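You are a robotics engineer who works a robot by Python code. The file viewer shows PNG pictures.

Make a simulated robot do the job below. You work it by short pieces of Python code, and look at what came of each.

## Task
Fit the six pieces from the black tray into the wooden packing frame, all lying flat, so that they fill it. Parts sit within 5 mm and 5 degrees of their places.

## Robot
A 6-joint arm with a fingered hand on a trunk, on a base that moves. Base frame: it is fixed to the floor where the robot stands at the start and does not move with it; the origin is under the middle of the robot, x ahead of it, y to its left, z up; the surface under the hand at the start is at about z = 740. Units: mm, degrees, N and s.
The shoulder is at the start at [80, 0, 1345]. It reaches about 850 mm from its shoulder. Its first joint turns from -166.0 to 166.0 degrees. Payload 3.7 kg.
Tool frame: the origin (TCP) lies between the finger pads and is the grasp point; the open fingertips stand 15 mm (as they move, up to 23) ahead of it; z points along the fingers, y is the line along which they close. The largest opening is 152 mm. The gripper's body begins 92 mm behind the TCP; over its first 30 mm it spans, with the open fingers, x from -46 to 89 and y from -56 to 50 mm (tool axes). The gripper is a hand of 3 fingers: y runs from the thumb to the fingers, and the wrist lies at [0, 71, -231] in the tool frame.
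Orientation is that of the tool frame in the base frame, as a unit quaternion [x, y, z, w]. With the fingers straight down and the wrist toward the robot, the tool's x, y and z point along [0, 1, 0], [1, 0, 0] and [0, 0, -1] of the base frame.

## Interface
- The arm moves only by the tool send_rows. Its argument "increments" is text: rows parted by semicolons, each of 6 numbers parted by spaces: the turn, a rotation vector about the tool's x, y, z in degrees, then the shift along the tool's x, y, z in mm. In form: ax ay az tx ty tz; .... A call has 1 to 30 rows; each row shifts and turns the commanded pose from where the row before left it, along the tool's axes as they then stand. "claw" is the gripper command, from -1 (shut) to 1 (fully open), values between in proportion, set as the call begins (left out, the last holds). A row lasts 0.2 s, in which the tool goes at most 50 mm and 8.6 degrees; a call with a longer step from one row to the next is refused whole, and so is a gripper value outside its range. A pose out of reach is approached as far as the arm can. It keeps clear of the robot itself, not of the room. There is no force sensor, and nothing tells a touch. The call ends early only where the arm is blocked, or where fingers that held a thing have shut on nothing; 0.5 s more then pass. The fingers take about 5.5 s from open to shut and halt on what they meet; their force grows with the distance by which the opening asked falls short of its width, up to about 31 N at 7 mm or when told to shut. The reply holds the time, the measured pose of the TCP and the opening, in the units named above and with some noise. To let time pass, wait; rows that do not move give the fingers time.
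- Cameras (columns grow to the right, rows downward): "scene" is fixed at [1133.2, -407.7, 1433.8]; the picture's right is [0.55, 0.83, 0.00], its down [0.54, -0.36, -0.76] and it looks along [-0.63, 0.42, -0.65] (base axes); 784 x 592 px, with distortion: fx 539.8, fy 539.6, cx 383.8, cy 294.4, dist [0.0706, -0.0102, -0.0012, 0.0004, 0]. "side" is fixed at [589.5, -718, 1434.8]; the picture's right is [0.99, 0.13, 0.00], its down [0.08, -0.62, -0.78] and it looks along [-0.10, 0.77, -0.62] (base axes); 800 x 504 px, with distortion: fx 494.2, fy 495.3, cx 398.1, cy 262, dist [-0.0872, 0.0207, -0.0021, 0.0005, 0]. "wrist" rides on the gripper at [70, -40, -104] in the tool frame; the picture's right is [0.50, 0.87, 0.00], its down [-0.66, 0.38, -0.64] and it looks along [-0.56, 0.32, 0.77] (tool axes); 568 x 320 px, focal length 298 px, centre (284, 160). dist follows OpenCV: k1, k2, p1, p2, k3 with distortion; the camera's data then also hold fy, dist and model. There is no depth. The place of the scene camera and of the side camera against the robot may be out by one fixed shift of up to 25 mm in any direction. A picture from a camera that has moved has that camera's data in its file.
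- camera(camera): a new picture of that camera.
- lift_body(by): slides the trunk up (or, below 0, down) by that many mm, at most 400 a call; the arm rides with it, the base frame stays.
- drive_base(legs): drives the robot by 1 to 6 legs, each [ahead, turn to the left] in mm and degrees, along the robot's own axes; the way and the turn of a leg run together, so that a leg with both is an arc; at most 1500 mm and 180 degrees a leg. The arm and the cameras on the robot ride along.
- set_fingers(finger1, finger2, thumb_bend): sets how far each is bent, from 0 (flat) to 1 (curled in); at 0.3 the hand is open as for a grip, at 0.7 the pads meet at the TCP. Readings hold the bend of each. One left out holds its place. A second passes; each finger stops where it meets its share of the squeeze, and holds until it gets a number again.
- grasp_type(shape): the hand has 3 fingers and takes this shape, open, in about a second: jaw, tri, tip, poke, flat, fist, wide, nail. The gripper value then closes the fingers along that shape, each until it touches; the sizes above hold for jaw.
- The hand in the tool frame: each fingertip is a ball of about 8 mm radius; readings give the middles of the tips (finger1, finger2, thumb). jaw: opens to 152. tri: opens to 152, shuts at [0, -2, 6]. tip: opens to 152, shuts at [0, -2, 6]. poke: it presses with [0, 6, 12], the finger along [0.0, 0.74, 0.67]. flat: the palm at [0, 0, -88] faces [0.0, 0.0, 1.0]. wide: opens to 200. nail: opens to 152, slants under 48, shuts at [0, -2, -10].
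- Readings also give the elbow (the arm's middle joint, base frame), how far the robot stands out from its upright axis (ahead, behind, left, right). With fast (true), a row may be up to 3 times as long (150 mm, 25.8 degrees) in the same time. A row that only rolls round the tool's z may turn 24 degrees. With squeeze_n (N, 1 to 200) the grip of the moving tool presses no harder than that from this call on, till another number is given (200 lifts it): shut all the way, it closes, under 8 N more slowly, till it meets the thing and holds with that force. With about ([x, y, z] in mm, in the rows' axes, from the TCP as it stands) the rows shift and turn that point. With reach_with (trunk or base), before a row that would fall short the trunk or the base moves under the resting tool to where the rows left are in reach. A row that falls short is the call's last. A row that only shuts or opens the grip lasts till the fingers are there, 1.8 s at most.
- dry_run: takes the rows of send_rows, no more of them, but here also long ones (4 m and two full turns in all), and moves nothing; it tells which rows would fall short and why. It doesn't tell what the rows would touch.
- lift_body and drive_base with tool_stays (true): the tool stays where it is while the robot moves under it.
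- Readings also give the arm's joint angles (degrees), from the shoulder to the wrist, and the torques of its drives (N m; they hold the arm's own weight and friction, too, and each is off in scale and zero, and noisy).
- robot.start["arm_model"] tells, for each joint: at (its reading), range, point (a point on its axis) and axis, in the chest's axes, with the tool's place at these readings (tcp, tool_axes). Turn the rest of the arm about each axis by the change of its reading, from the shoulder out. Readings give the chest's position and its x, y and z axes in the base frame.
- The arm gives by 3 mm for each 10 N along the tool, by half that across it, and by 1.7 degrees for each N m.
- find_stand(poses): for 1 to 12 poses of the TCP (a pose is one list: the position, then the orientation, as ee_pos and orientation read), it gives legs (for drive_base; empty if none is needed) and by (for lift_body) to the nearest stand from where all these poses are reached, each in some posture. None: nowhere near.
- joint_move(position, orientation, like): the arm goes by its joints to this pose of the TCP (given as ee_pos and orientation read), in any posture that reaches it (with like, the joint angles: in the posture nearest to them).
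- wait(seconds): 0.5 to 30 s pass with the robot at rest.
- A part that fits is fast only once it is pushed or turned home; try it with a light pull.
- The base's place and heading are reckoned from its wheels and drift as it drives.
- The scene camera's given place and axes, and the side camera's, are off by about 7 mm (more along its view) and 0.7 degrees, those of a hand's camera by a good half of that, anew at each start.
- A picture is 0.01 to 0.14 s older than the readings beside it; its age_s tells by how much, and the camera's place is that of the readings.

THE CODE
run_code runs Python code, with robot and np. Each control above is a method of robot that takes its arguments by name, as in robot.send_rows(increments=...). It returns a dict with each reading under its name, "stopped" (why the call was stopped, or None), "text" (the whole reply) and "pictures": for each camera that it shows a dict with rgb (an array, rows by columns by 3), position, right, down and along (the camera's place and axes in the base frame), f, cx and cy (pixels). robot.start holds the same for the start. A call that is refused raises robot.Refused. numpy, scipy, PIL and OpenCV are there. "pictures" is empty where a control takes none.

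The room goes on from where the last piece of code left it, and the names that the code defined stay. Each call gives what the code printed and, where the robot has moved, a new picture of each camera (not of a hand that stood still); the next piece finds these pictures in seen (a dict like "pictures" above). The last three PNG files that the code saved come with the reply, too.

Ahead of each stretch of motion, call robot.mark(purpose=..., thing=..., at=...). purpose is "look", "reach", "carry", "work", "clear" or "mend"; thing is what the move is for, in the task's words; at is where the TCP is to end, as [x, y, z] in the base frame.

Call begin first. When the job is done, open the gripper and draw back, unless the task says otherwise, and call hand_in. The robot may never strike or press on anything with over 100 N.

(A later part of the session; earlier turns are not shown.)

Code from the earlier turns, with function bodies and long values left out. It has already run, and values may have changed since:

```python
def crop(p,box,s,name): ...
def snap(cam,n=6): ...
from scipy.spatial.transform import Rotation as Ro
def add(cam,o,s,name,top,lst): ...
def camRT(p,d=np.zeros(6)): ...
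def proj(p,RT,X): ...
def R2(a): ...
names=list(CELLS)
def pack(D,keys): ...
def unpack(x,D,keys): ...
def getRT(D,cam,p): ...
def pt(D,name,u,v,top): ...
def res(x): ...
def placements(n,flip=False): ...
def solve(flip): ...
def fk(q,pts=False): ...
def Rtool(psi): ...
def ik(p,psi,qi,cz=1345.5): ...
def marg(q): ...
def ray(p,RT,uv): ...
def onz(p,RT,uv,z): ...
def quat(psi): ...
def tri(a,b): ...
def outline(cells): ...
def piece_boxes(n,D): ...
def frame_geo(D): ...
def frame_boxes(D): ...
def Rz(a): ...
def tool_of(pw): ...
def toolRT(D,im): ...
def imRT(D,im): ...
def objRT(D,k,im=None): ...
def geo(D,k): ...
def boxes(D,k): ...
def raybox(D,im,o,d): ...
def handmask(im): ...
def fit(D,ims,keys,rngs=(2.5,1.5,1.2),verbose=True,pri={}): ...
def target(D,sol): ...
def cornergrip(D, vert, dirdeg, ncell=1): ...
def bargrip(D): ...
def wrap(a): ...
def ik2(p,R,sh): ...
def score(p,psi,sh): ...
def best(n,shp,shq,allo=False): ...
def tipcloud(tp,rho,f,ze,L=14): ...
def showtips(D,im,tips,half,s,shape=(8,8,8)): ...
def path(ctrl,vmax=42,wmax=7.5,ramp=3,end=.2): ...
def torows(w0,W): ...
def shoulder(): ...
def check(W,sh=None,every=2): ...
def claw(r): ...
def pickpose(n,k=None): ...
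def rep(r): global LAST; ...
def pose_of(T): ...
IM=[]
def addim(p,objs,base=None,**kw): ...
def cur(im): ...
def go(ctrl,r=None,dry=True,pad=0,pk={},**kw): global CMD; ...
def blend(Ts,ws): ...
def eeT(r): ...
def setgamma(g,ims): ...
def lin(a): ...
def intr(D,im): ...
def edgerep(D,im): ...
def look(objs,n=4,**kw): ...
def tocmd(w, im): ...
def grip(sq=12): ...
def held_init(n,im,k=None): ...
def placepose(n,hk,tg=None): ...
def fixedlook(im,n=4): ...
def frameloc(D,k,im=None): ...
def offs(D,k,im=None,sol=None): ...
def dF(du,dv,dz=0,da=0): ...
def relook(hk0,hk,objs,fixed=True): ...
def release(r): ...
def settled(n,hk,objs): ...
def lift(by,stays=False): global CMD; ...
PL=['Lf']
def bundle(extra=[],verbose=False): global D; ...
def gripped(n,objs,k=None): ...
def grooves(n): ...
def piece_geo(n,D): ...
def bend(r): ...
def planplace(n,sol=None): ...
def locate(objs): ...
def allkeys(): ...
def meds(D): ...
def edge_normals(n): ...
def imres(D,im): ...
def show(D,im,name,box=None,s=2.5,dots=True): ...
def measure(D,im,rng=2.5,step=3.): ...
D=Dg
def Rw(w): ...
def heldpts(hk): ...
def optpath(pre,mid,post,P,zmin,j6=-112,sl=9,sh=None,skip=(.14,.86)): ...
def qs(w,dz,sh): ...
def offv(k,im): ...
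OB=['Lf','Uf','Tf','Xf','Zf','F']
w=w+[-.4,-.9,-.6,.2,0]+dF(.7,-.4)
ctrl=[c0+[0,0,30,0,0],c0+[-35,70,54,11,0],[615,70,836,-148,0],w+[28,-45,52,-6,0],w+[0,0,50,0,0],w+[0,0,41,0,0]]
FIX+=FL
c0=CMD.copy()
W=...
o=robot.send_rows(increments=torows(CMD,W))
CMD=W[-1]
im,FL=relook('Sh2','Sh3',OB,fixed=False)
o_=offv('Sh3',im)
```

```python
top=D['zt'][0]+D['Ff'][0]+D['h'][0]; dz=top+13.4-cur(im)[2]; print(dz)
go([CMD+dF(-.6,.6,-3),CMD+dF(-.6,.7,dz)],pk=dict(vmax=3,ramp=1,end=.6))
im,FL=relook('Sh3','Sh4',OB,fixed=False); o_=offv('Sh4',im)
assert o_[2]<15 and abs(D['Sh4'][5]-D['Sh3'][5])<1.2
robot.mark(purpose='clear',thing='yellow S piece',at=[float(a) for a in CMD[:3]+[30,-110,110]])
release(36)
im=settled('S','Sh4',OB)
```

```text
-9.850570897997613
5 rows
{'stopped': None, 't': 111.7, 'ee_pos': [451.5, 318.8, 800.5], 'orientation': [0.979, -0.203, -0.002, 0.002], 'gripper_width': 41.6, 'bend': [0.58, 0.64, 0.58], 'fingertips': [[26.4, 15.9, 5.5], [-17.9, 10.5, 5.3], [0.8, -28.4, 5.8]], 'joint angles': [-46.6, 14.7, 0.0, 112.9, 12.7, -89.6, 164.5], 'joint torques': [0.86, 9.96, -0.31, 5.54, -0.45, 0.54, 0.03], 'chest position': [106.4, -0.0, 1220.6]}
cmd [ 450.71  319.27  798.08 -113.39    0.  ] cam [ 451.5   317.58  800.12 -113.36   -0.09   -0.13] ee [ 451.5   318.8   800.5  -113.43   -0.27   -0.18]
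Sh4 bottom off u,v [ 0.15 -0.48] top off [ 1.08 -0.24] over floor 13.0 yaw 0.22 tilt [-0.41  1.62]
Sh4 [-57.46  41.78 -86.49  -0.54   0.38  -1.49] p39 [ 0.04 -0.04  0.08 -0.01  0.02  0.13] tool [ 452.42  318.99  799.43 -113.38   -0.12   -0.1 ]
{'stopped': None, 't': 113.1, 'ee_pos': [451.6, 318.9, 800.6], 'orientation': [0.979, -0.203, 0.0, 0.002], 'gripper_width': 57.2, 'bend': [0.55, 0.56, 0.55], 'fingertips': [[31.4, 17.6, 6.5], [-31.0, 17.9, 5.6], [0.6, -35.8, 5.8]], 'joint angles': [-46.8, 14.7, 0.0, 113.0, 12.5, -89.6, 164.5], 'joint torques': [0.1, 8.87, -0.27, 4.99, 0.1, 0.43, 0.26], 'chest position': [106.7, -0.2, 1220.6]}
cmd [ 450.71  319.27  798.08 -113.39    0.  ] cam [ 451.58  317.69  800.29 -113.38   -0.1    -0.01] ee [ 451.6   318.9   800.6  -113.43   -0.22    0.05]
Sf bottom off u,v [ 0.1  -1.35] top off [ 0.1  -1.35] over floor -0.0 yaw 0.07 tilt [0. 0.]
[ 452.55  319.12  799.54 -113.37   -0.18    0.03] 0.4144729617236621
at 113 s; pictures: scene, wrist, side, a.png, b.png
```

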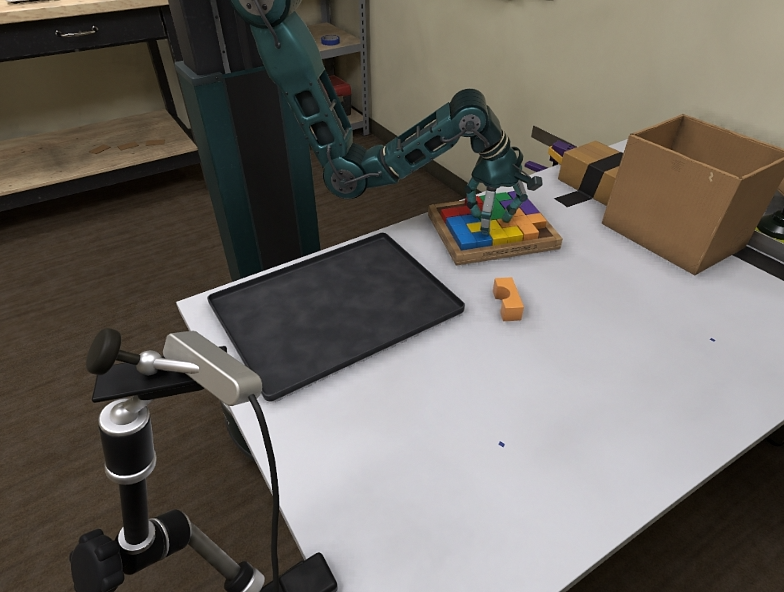

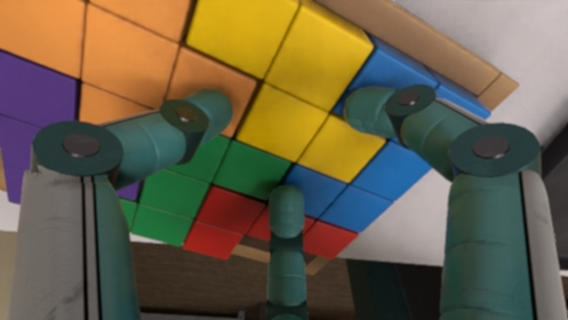

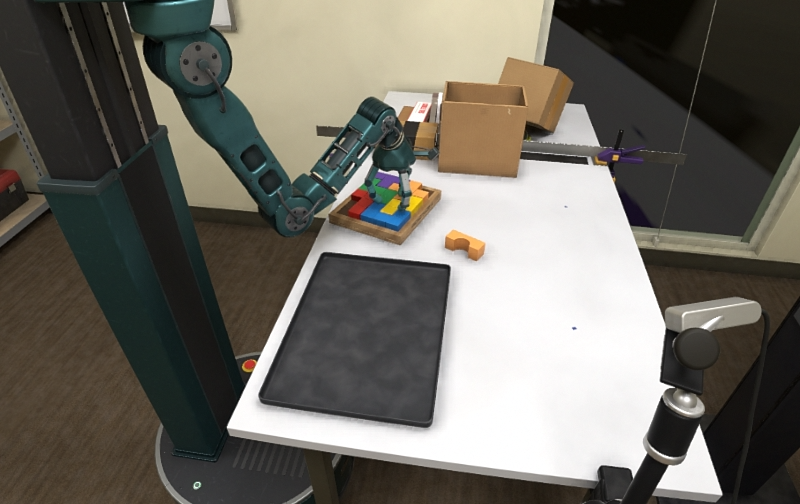

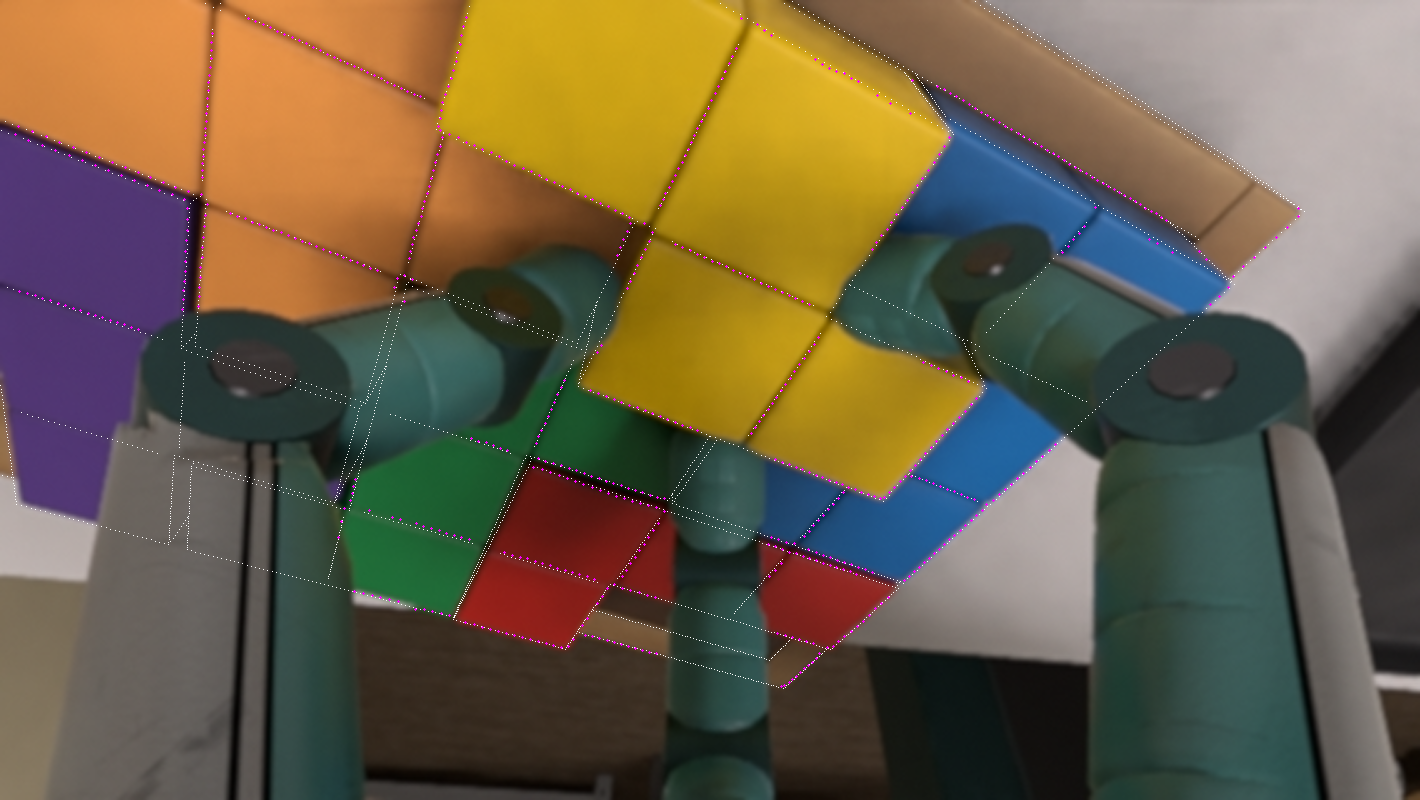

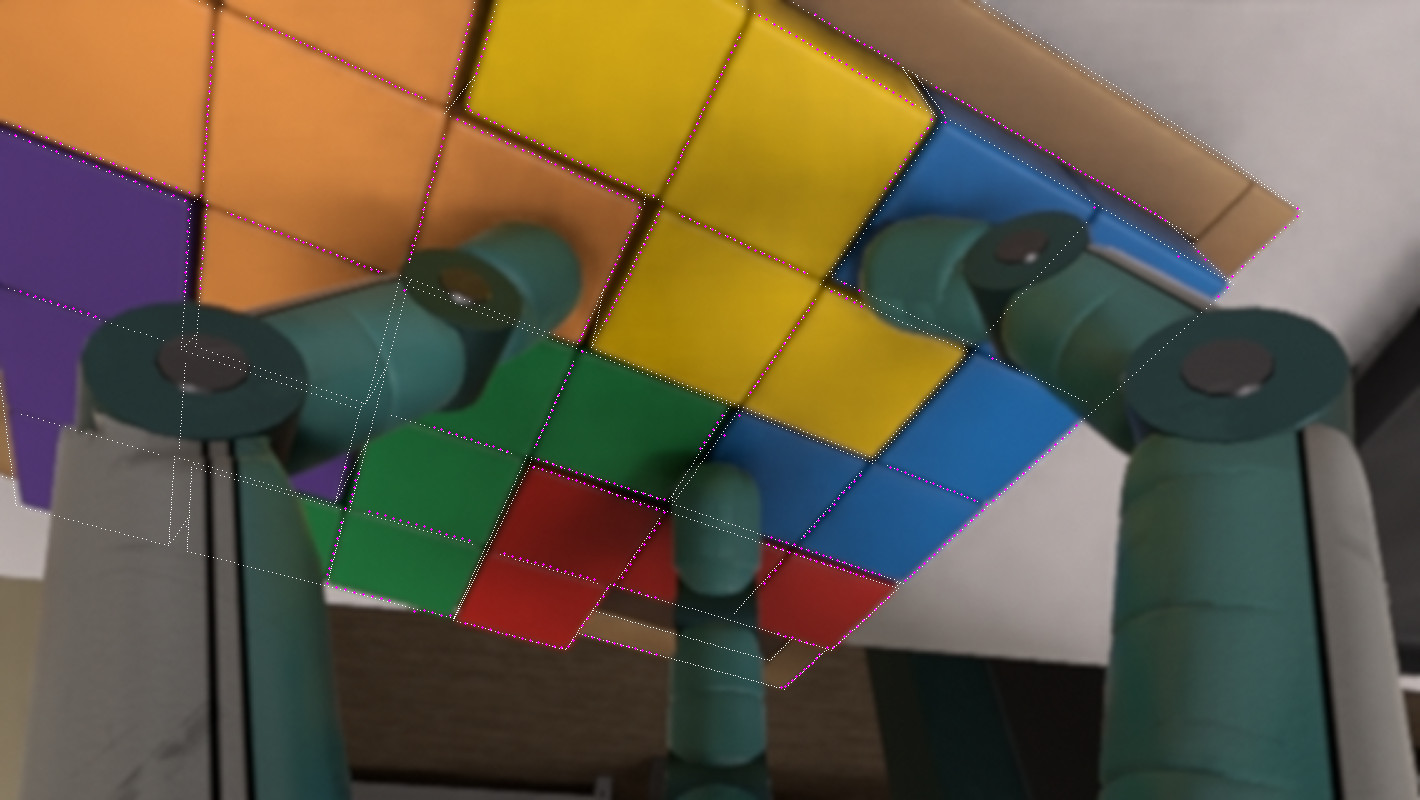

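```python
PL.append('Sf'); imS=im; c0=CMD.copy(); end=c0+[45,40,135,8,0]
robot.mark(purpose='clear',thing='wooden packing frame',at=[float(a) for a in end[:3]])
go([c0+[0,0,60,0,0],end],r=84,pk=dict(vmax=18,ramp=2,end=.35))
im=locate(PL+['F']); FL=fixedlook(im)
Dv=dict(D); ks=[]
for n in names: Dv[n+'h9']=held_init(n,im,n+'f'); ks.append(n+'h9')
ims=[dict(i,objs=ks+['F']) for i in [im]+FL]
Dv=fit(Dv,ims,ks+[im['key'],'F'],rngs=(2.5,1.5,1.2),verbose=False)
for k in ks: offs(Dv,k,ims[0])
print('frame',Dv['F'],D['F'])
crop(FL[0]['p'],(415,175,575,330),7,'b.png'); crop(FL[1]['p'],(315,160,495,270),7,'c.png'); show(D,im,'a.png',dots=False)
```

```text
11 rows
{'stopped': None, 't': 115.6, 'ee_pos': [497.6, 359.7, 934.8], 'orientation': [0.991, -0.137, -0.001, 0.001], 'gripper_width': 152.0, 'bend': [0.3, 0.3, 0.3], 'fingertips': [[73.2, 42.2, 6.2], [-72.9, 41.3, 6.3], [-0.3, -84.9, 6.3]], 'joint angles': [-44.8, 37.4, 0.0, 107.8, 19.2, -108.1, 162.9], 'joint torques': [0.41, 13.03, -0.5, 3.95, 0.12, 0.29, 0.15], 'chest position': [106.7, -0.1, 1220.6]}
cmd [ 495.71  359.27  933.08 -105.39    0.  ] cam [ 497.05  359.5   934.7  -105.75   -0.15    0.09] ee [ 497.6   359.7   934.8  -105.74   -0.13   -0.1 ]
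p41 [-0.35  0.61 -0.04 -0.26 -0.19 -0.07] 0.4021630876725961
Xh9 bottom off u,v [-0.48 -0.04] top off [-0.26 -0.47] over floor 0.2 yaw 0.19 tilt [-0.38  0.74]
Lh9 bottom off u,v [-0.05 -1.03] top off [-0.26 -1.05] over floor 0.3 yaw 0.09 tilt [0.37 0.03]
Uh9 bottom off u,v [ 0.44 -1.39] top off [ 0.38 -0.84] over floor -0.3 yaw -0.18 tilt [ 0.1  -0.96]
Th9 bottom off u,v [-0.1   0.47] top off [-0.18 -0.04] over floor 0.0 yaw 0.17 tilt [-0.14 -0.88]
Zh9 bottom off u,v [ 1.43 -1.33] top off [ 0.5  -1.04] over floor 2.8 yaw -0.62 tilt [ 1.62 -0.48]
Sh9 bottom off u,v [ 0.27 -1.7 ] top off [ 0.36 -1.48] over floor 0.1 yaw 0.02 tilt [-0.37  0.15]
frame [430.88 351.42 -20.07] [430.94 351.45 -20.09]
at 116 s; pictures: scene, wrist, side, b.png, c.png, a.png
```

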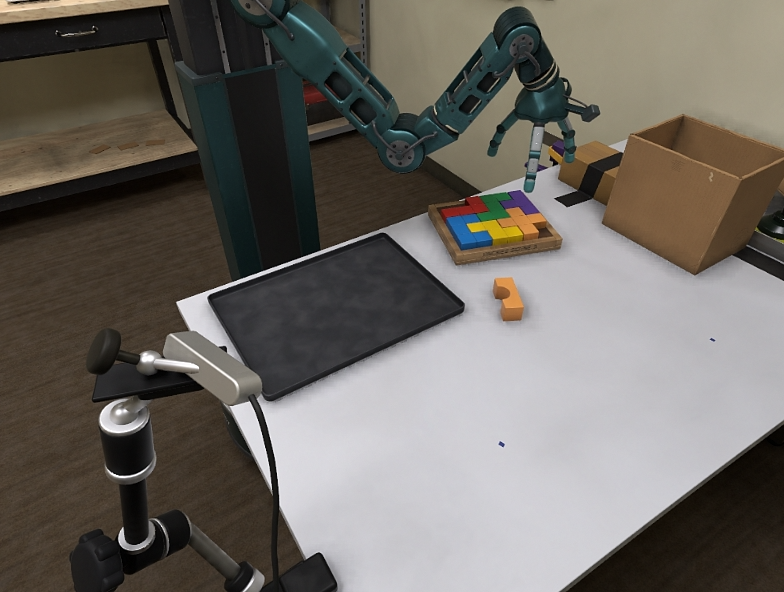

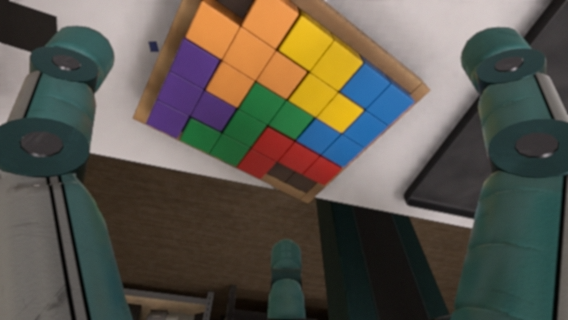

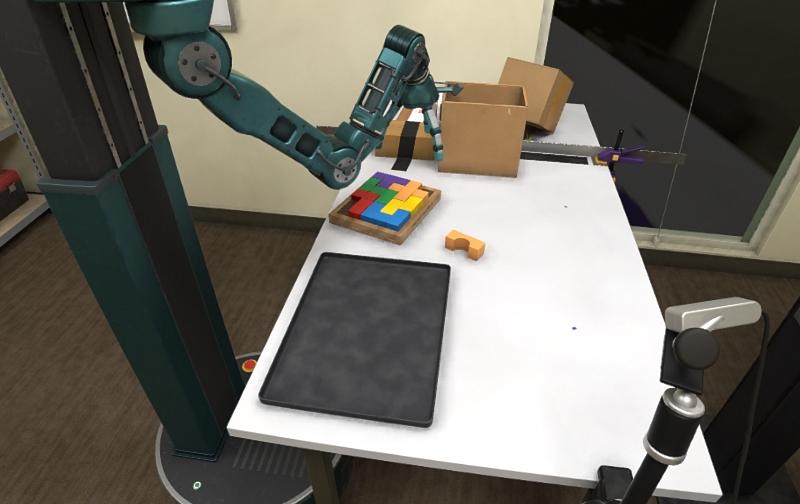

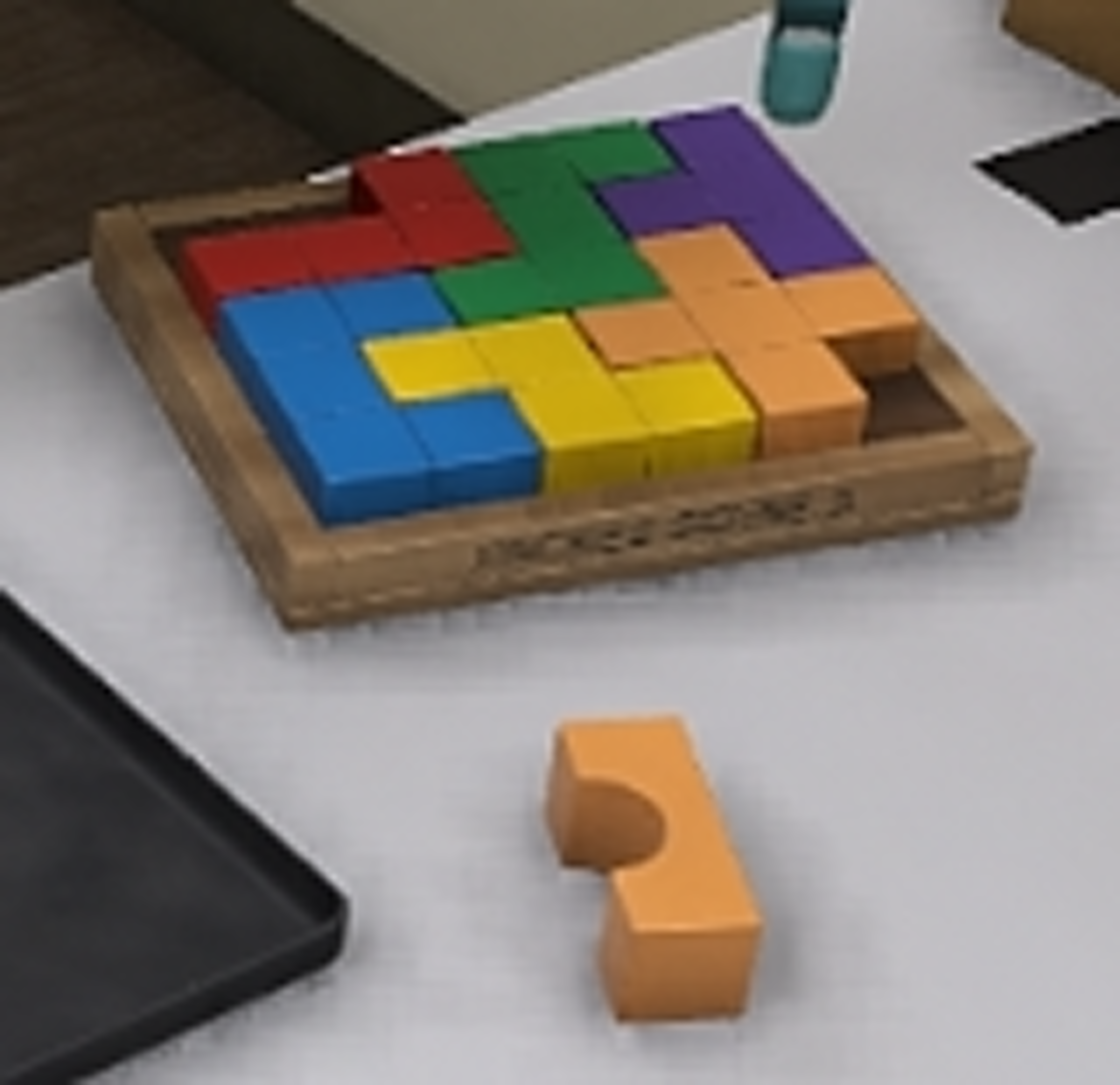

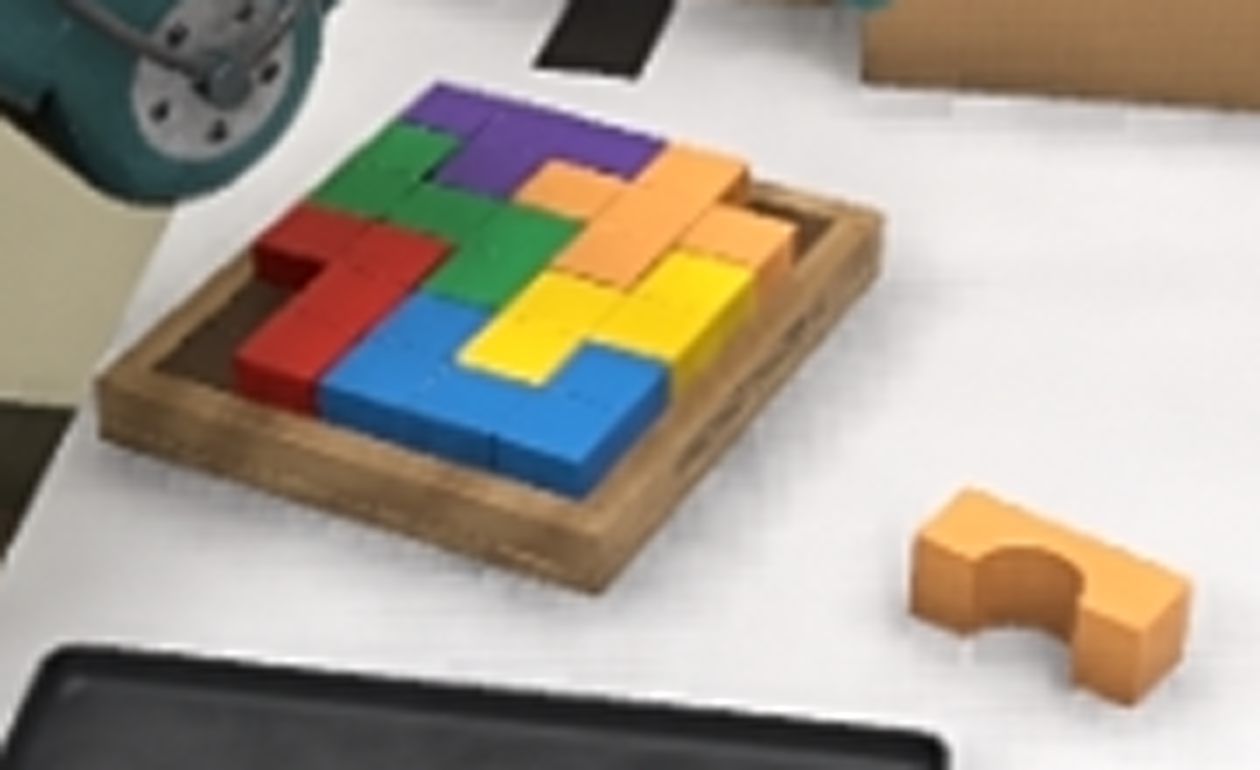

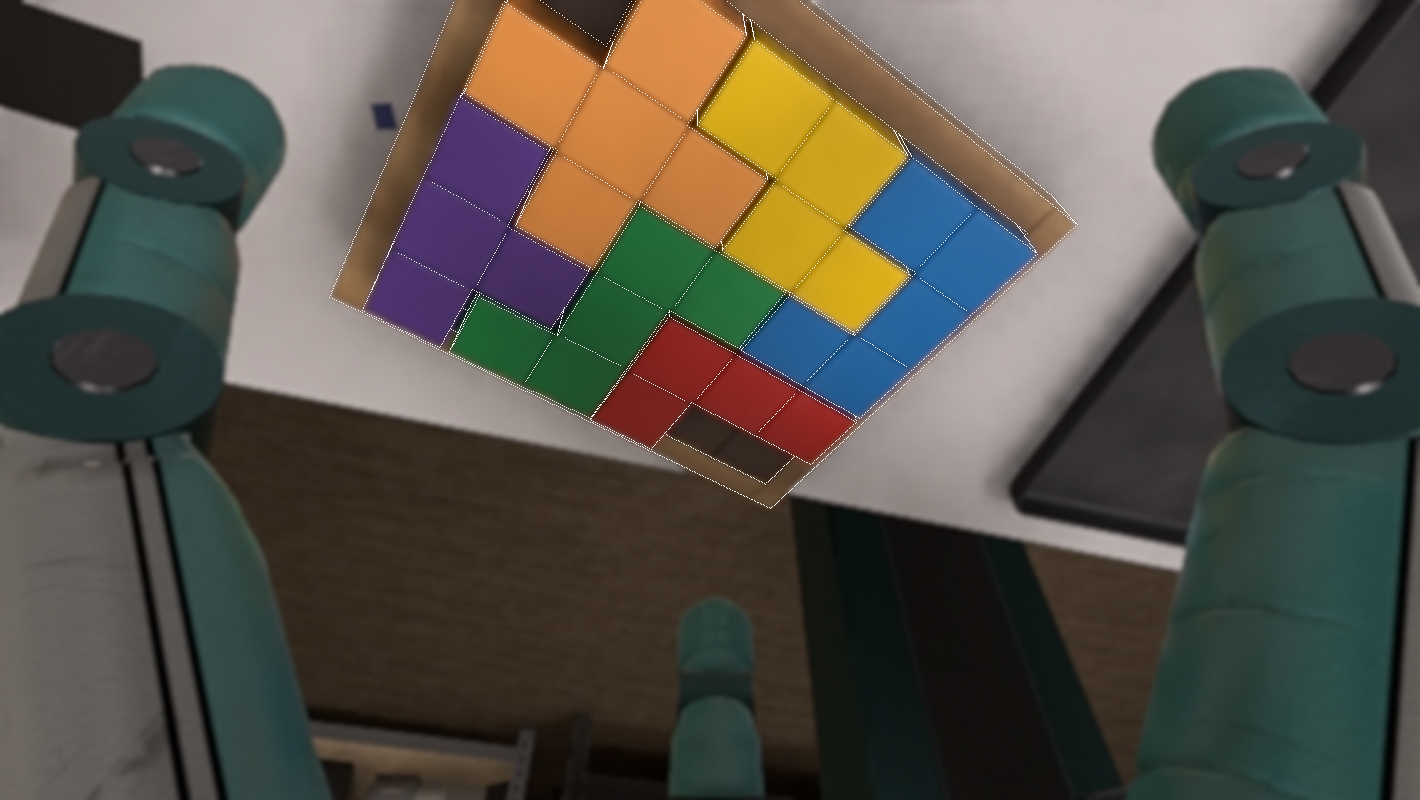

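```python
print('Z samples far',[sum(len(m['ei']) for m in i['M'] if m['k'][0]=='Z') for i in ims])
_objRT=objRT
def objRT(D,k,im=None):
    if k[1:]=='w':
        v=D[k]; return Rz(v[2])@Ro.from_rotvec(np.radians([v[4],v[5],0])).as_matrix(),np.array([v[0],v[1],D['zt'][0]+D['h'][0]+D['Ff'][0]+v[3]])
    return _objRT(D,k,im)
Dv=dict(D); Dv['Zw']=np.r_[D['Zf'],0,0,0]
for sel in (['p33'],['p33','p36','p37','p38'],['p39','p40','p41']):
    ims2=[dict(i,objs=['Zw' if k=='Zf' else k for k in i['objs']]) for i in IM+FL if i['key'] in sel]
    D2=fit(Dv,ims2,['Zw']+sel,rngs=(2.5,1.5,1.2),verbose=False); print(sel,[sum(len(m['ei']) for m in i['M'] if m['k'][0]=='Z') for i in ims2]); offs(D2,'Zw')
crop(im['p'],(130,20,370,200),5,'a.png')
```

```text
Z samples far [14, 10, 7]
['p33'] [146]
Zw bottom off u,v [-0.26 -1.31] top off [-0.16 -1.44] over floor -0.3 yaw 1.00 tilt [-0.17  0.22]
['p33', 'p36', 'p37', 'p38'] [139, 40, 46, 47]
Zw bottom off u,v [ 0.05 -1.1 ] top off [ 0.03 -1.16] over floor 0.0 yaw 1.03 tilt [0.04 0.09]
['p39', 'p40', 'p41'] [70, 94, 1, 7, 4]
Zw bottom off u,v [-1.6  -1.32] top off [-1.21 -1.04] over floor -1.7 yaw 0.37 tilt [-0.68 -0.48]
at 116 s; pictures: a.png
```

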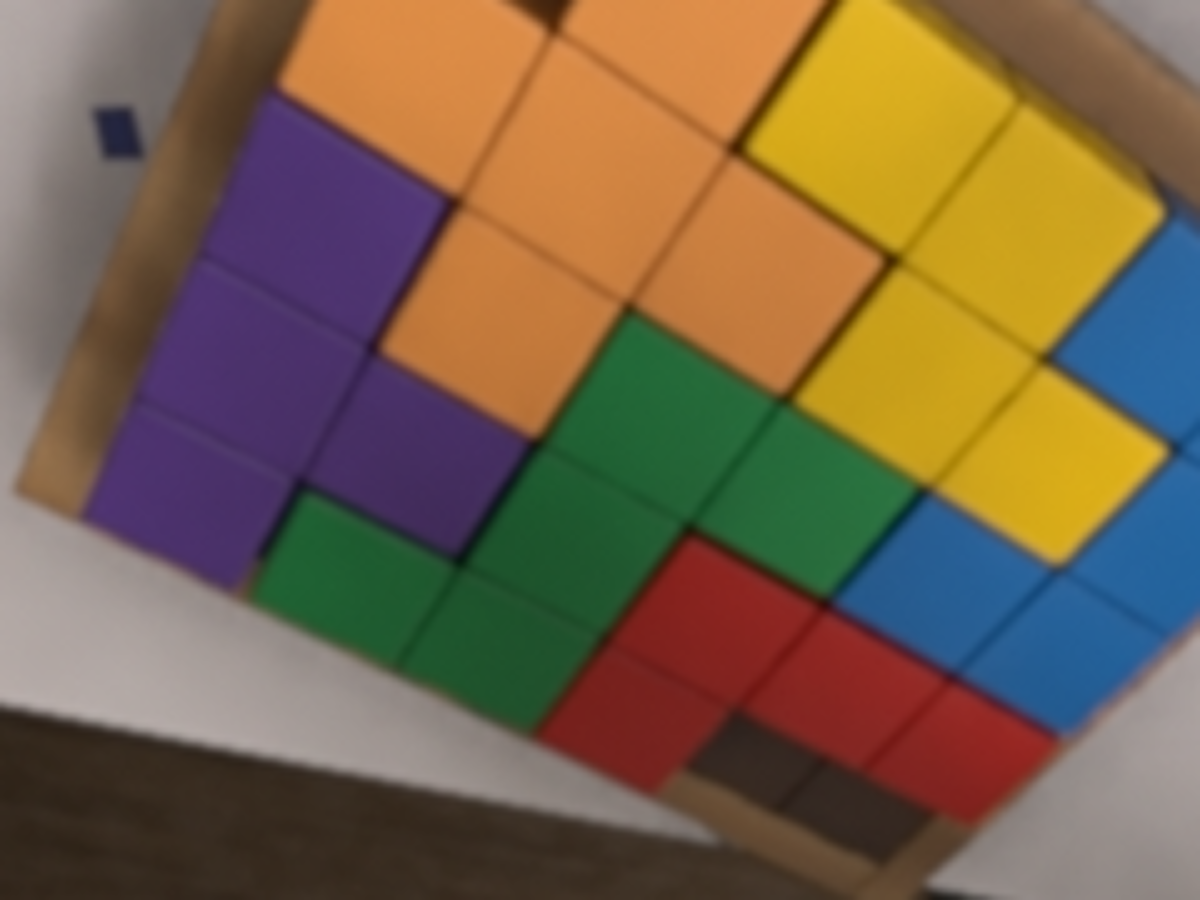

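Request:
hand_in()

```text
Handed in.
```

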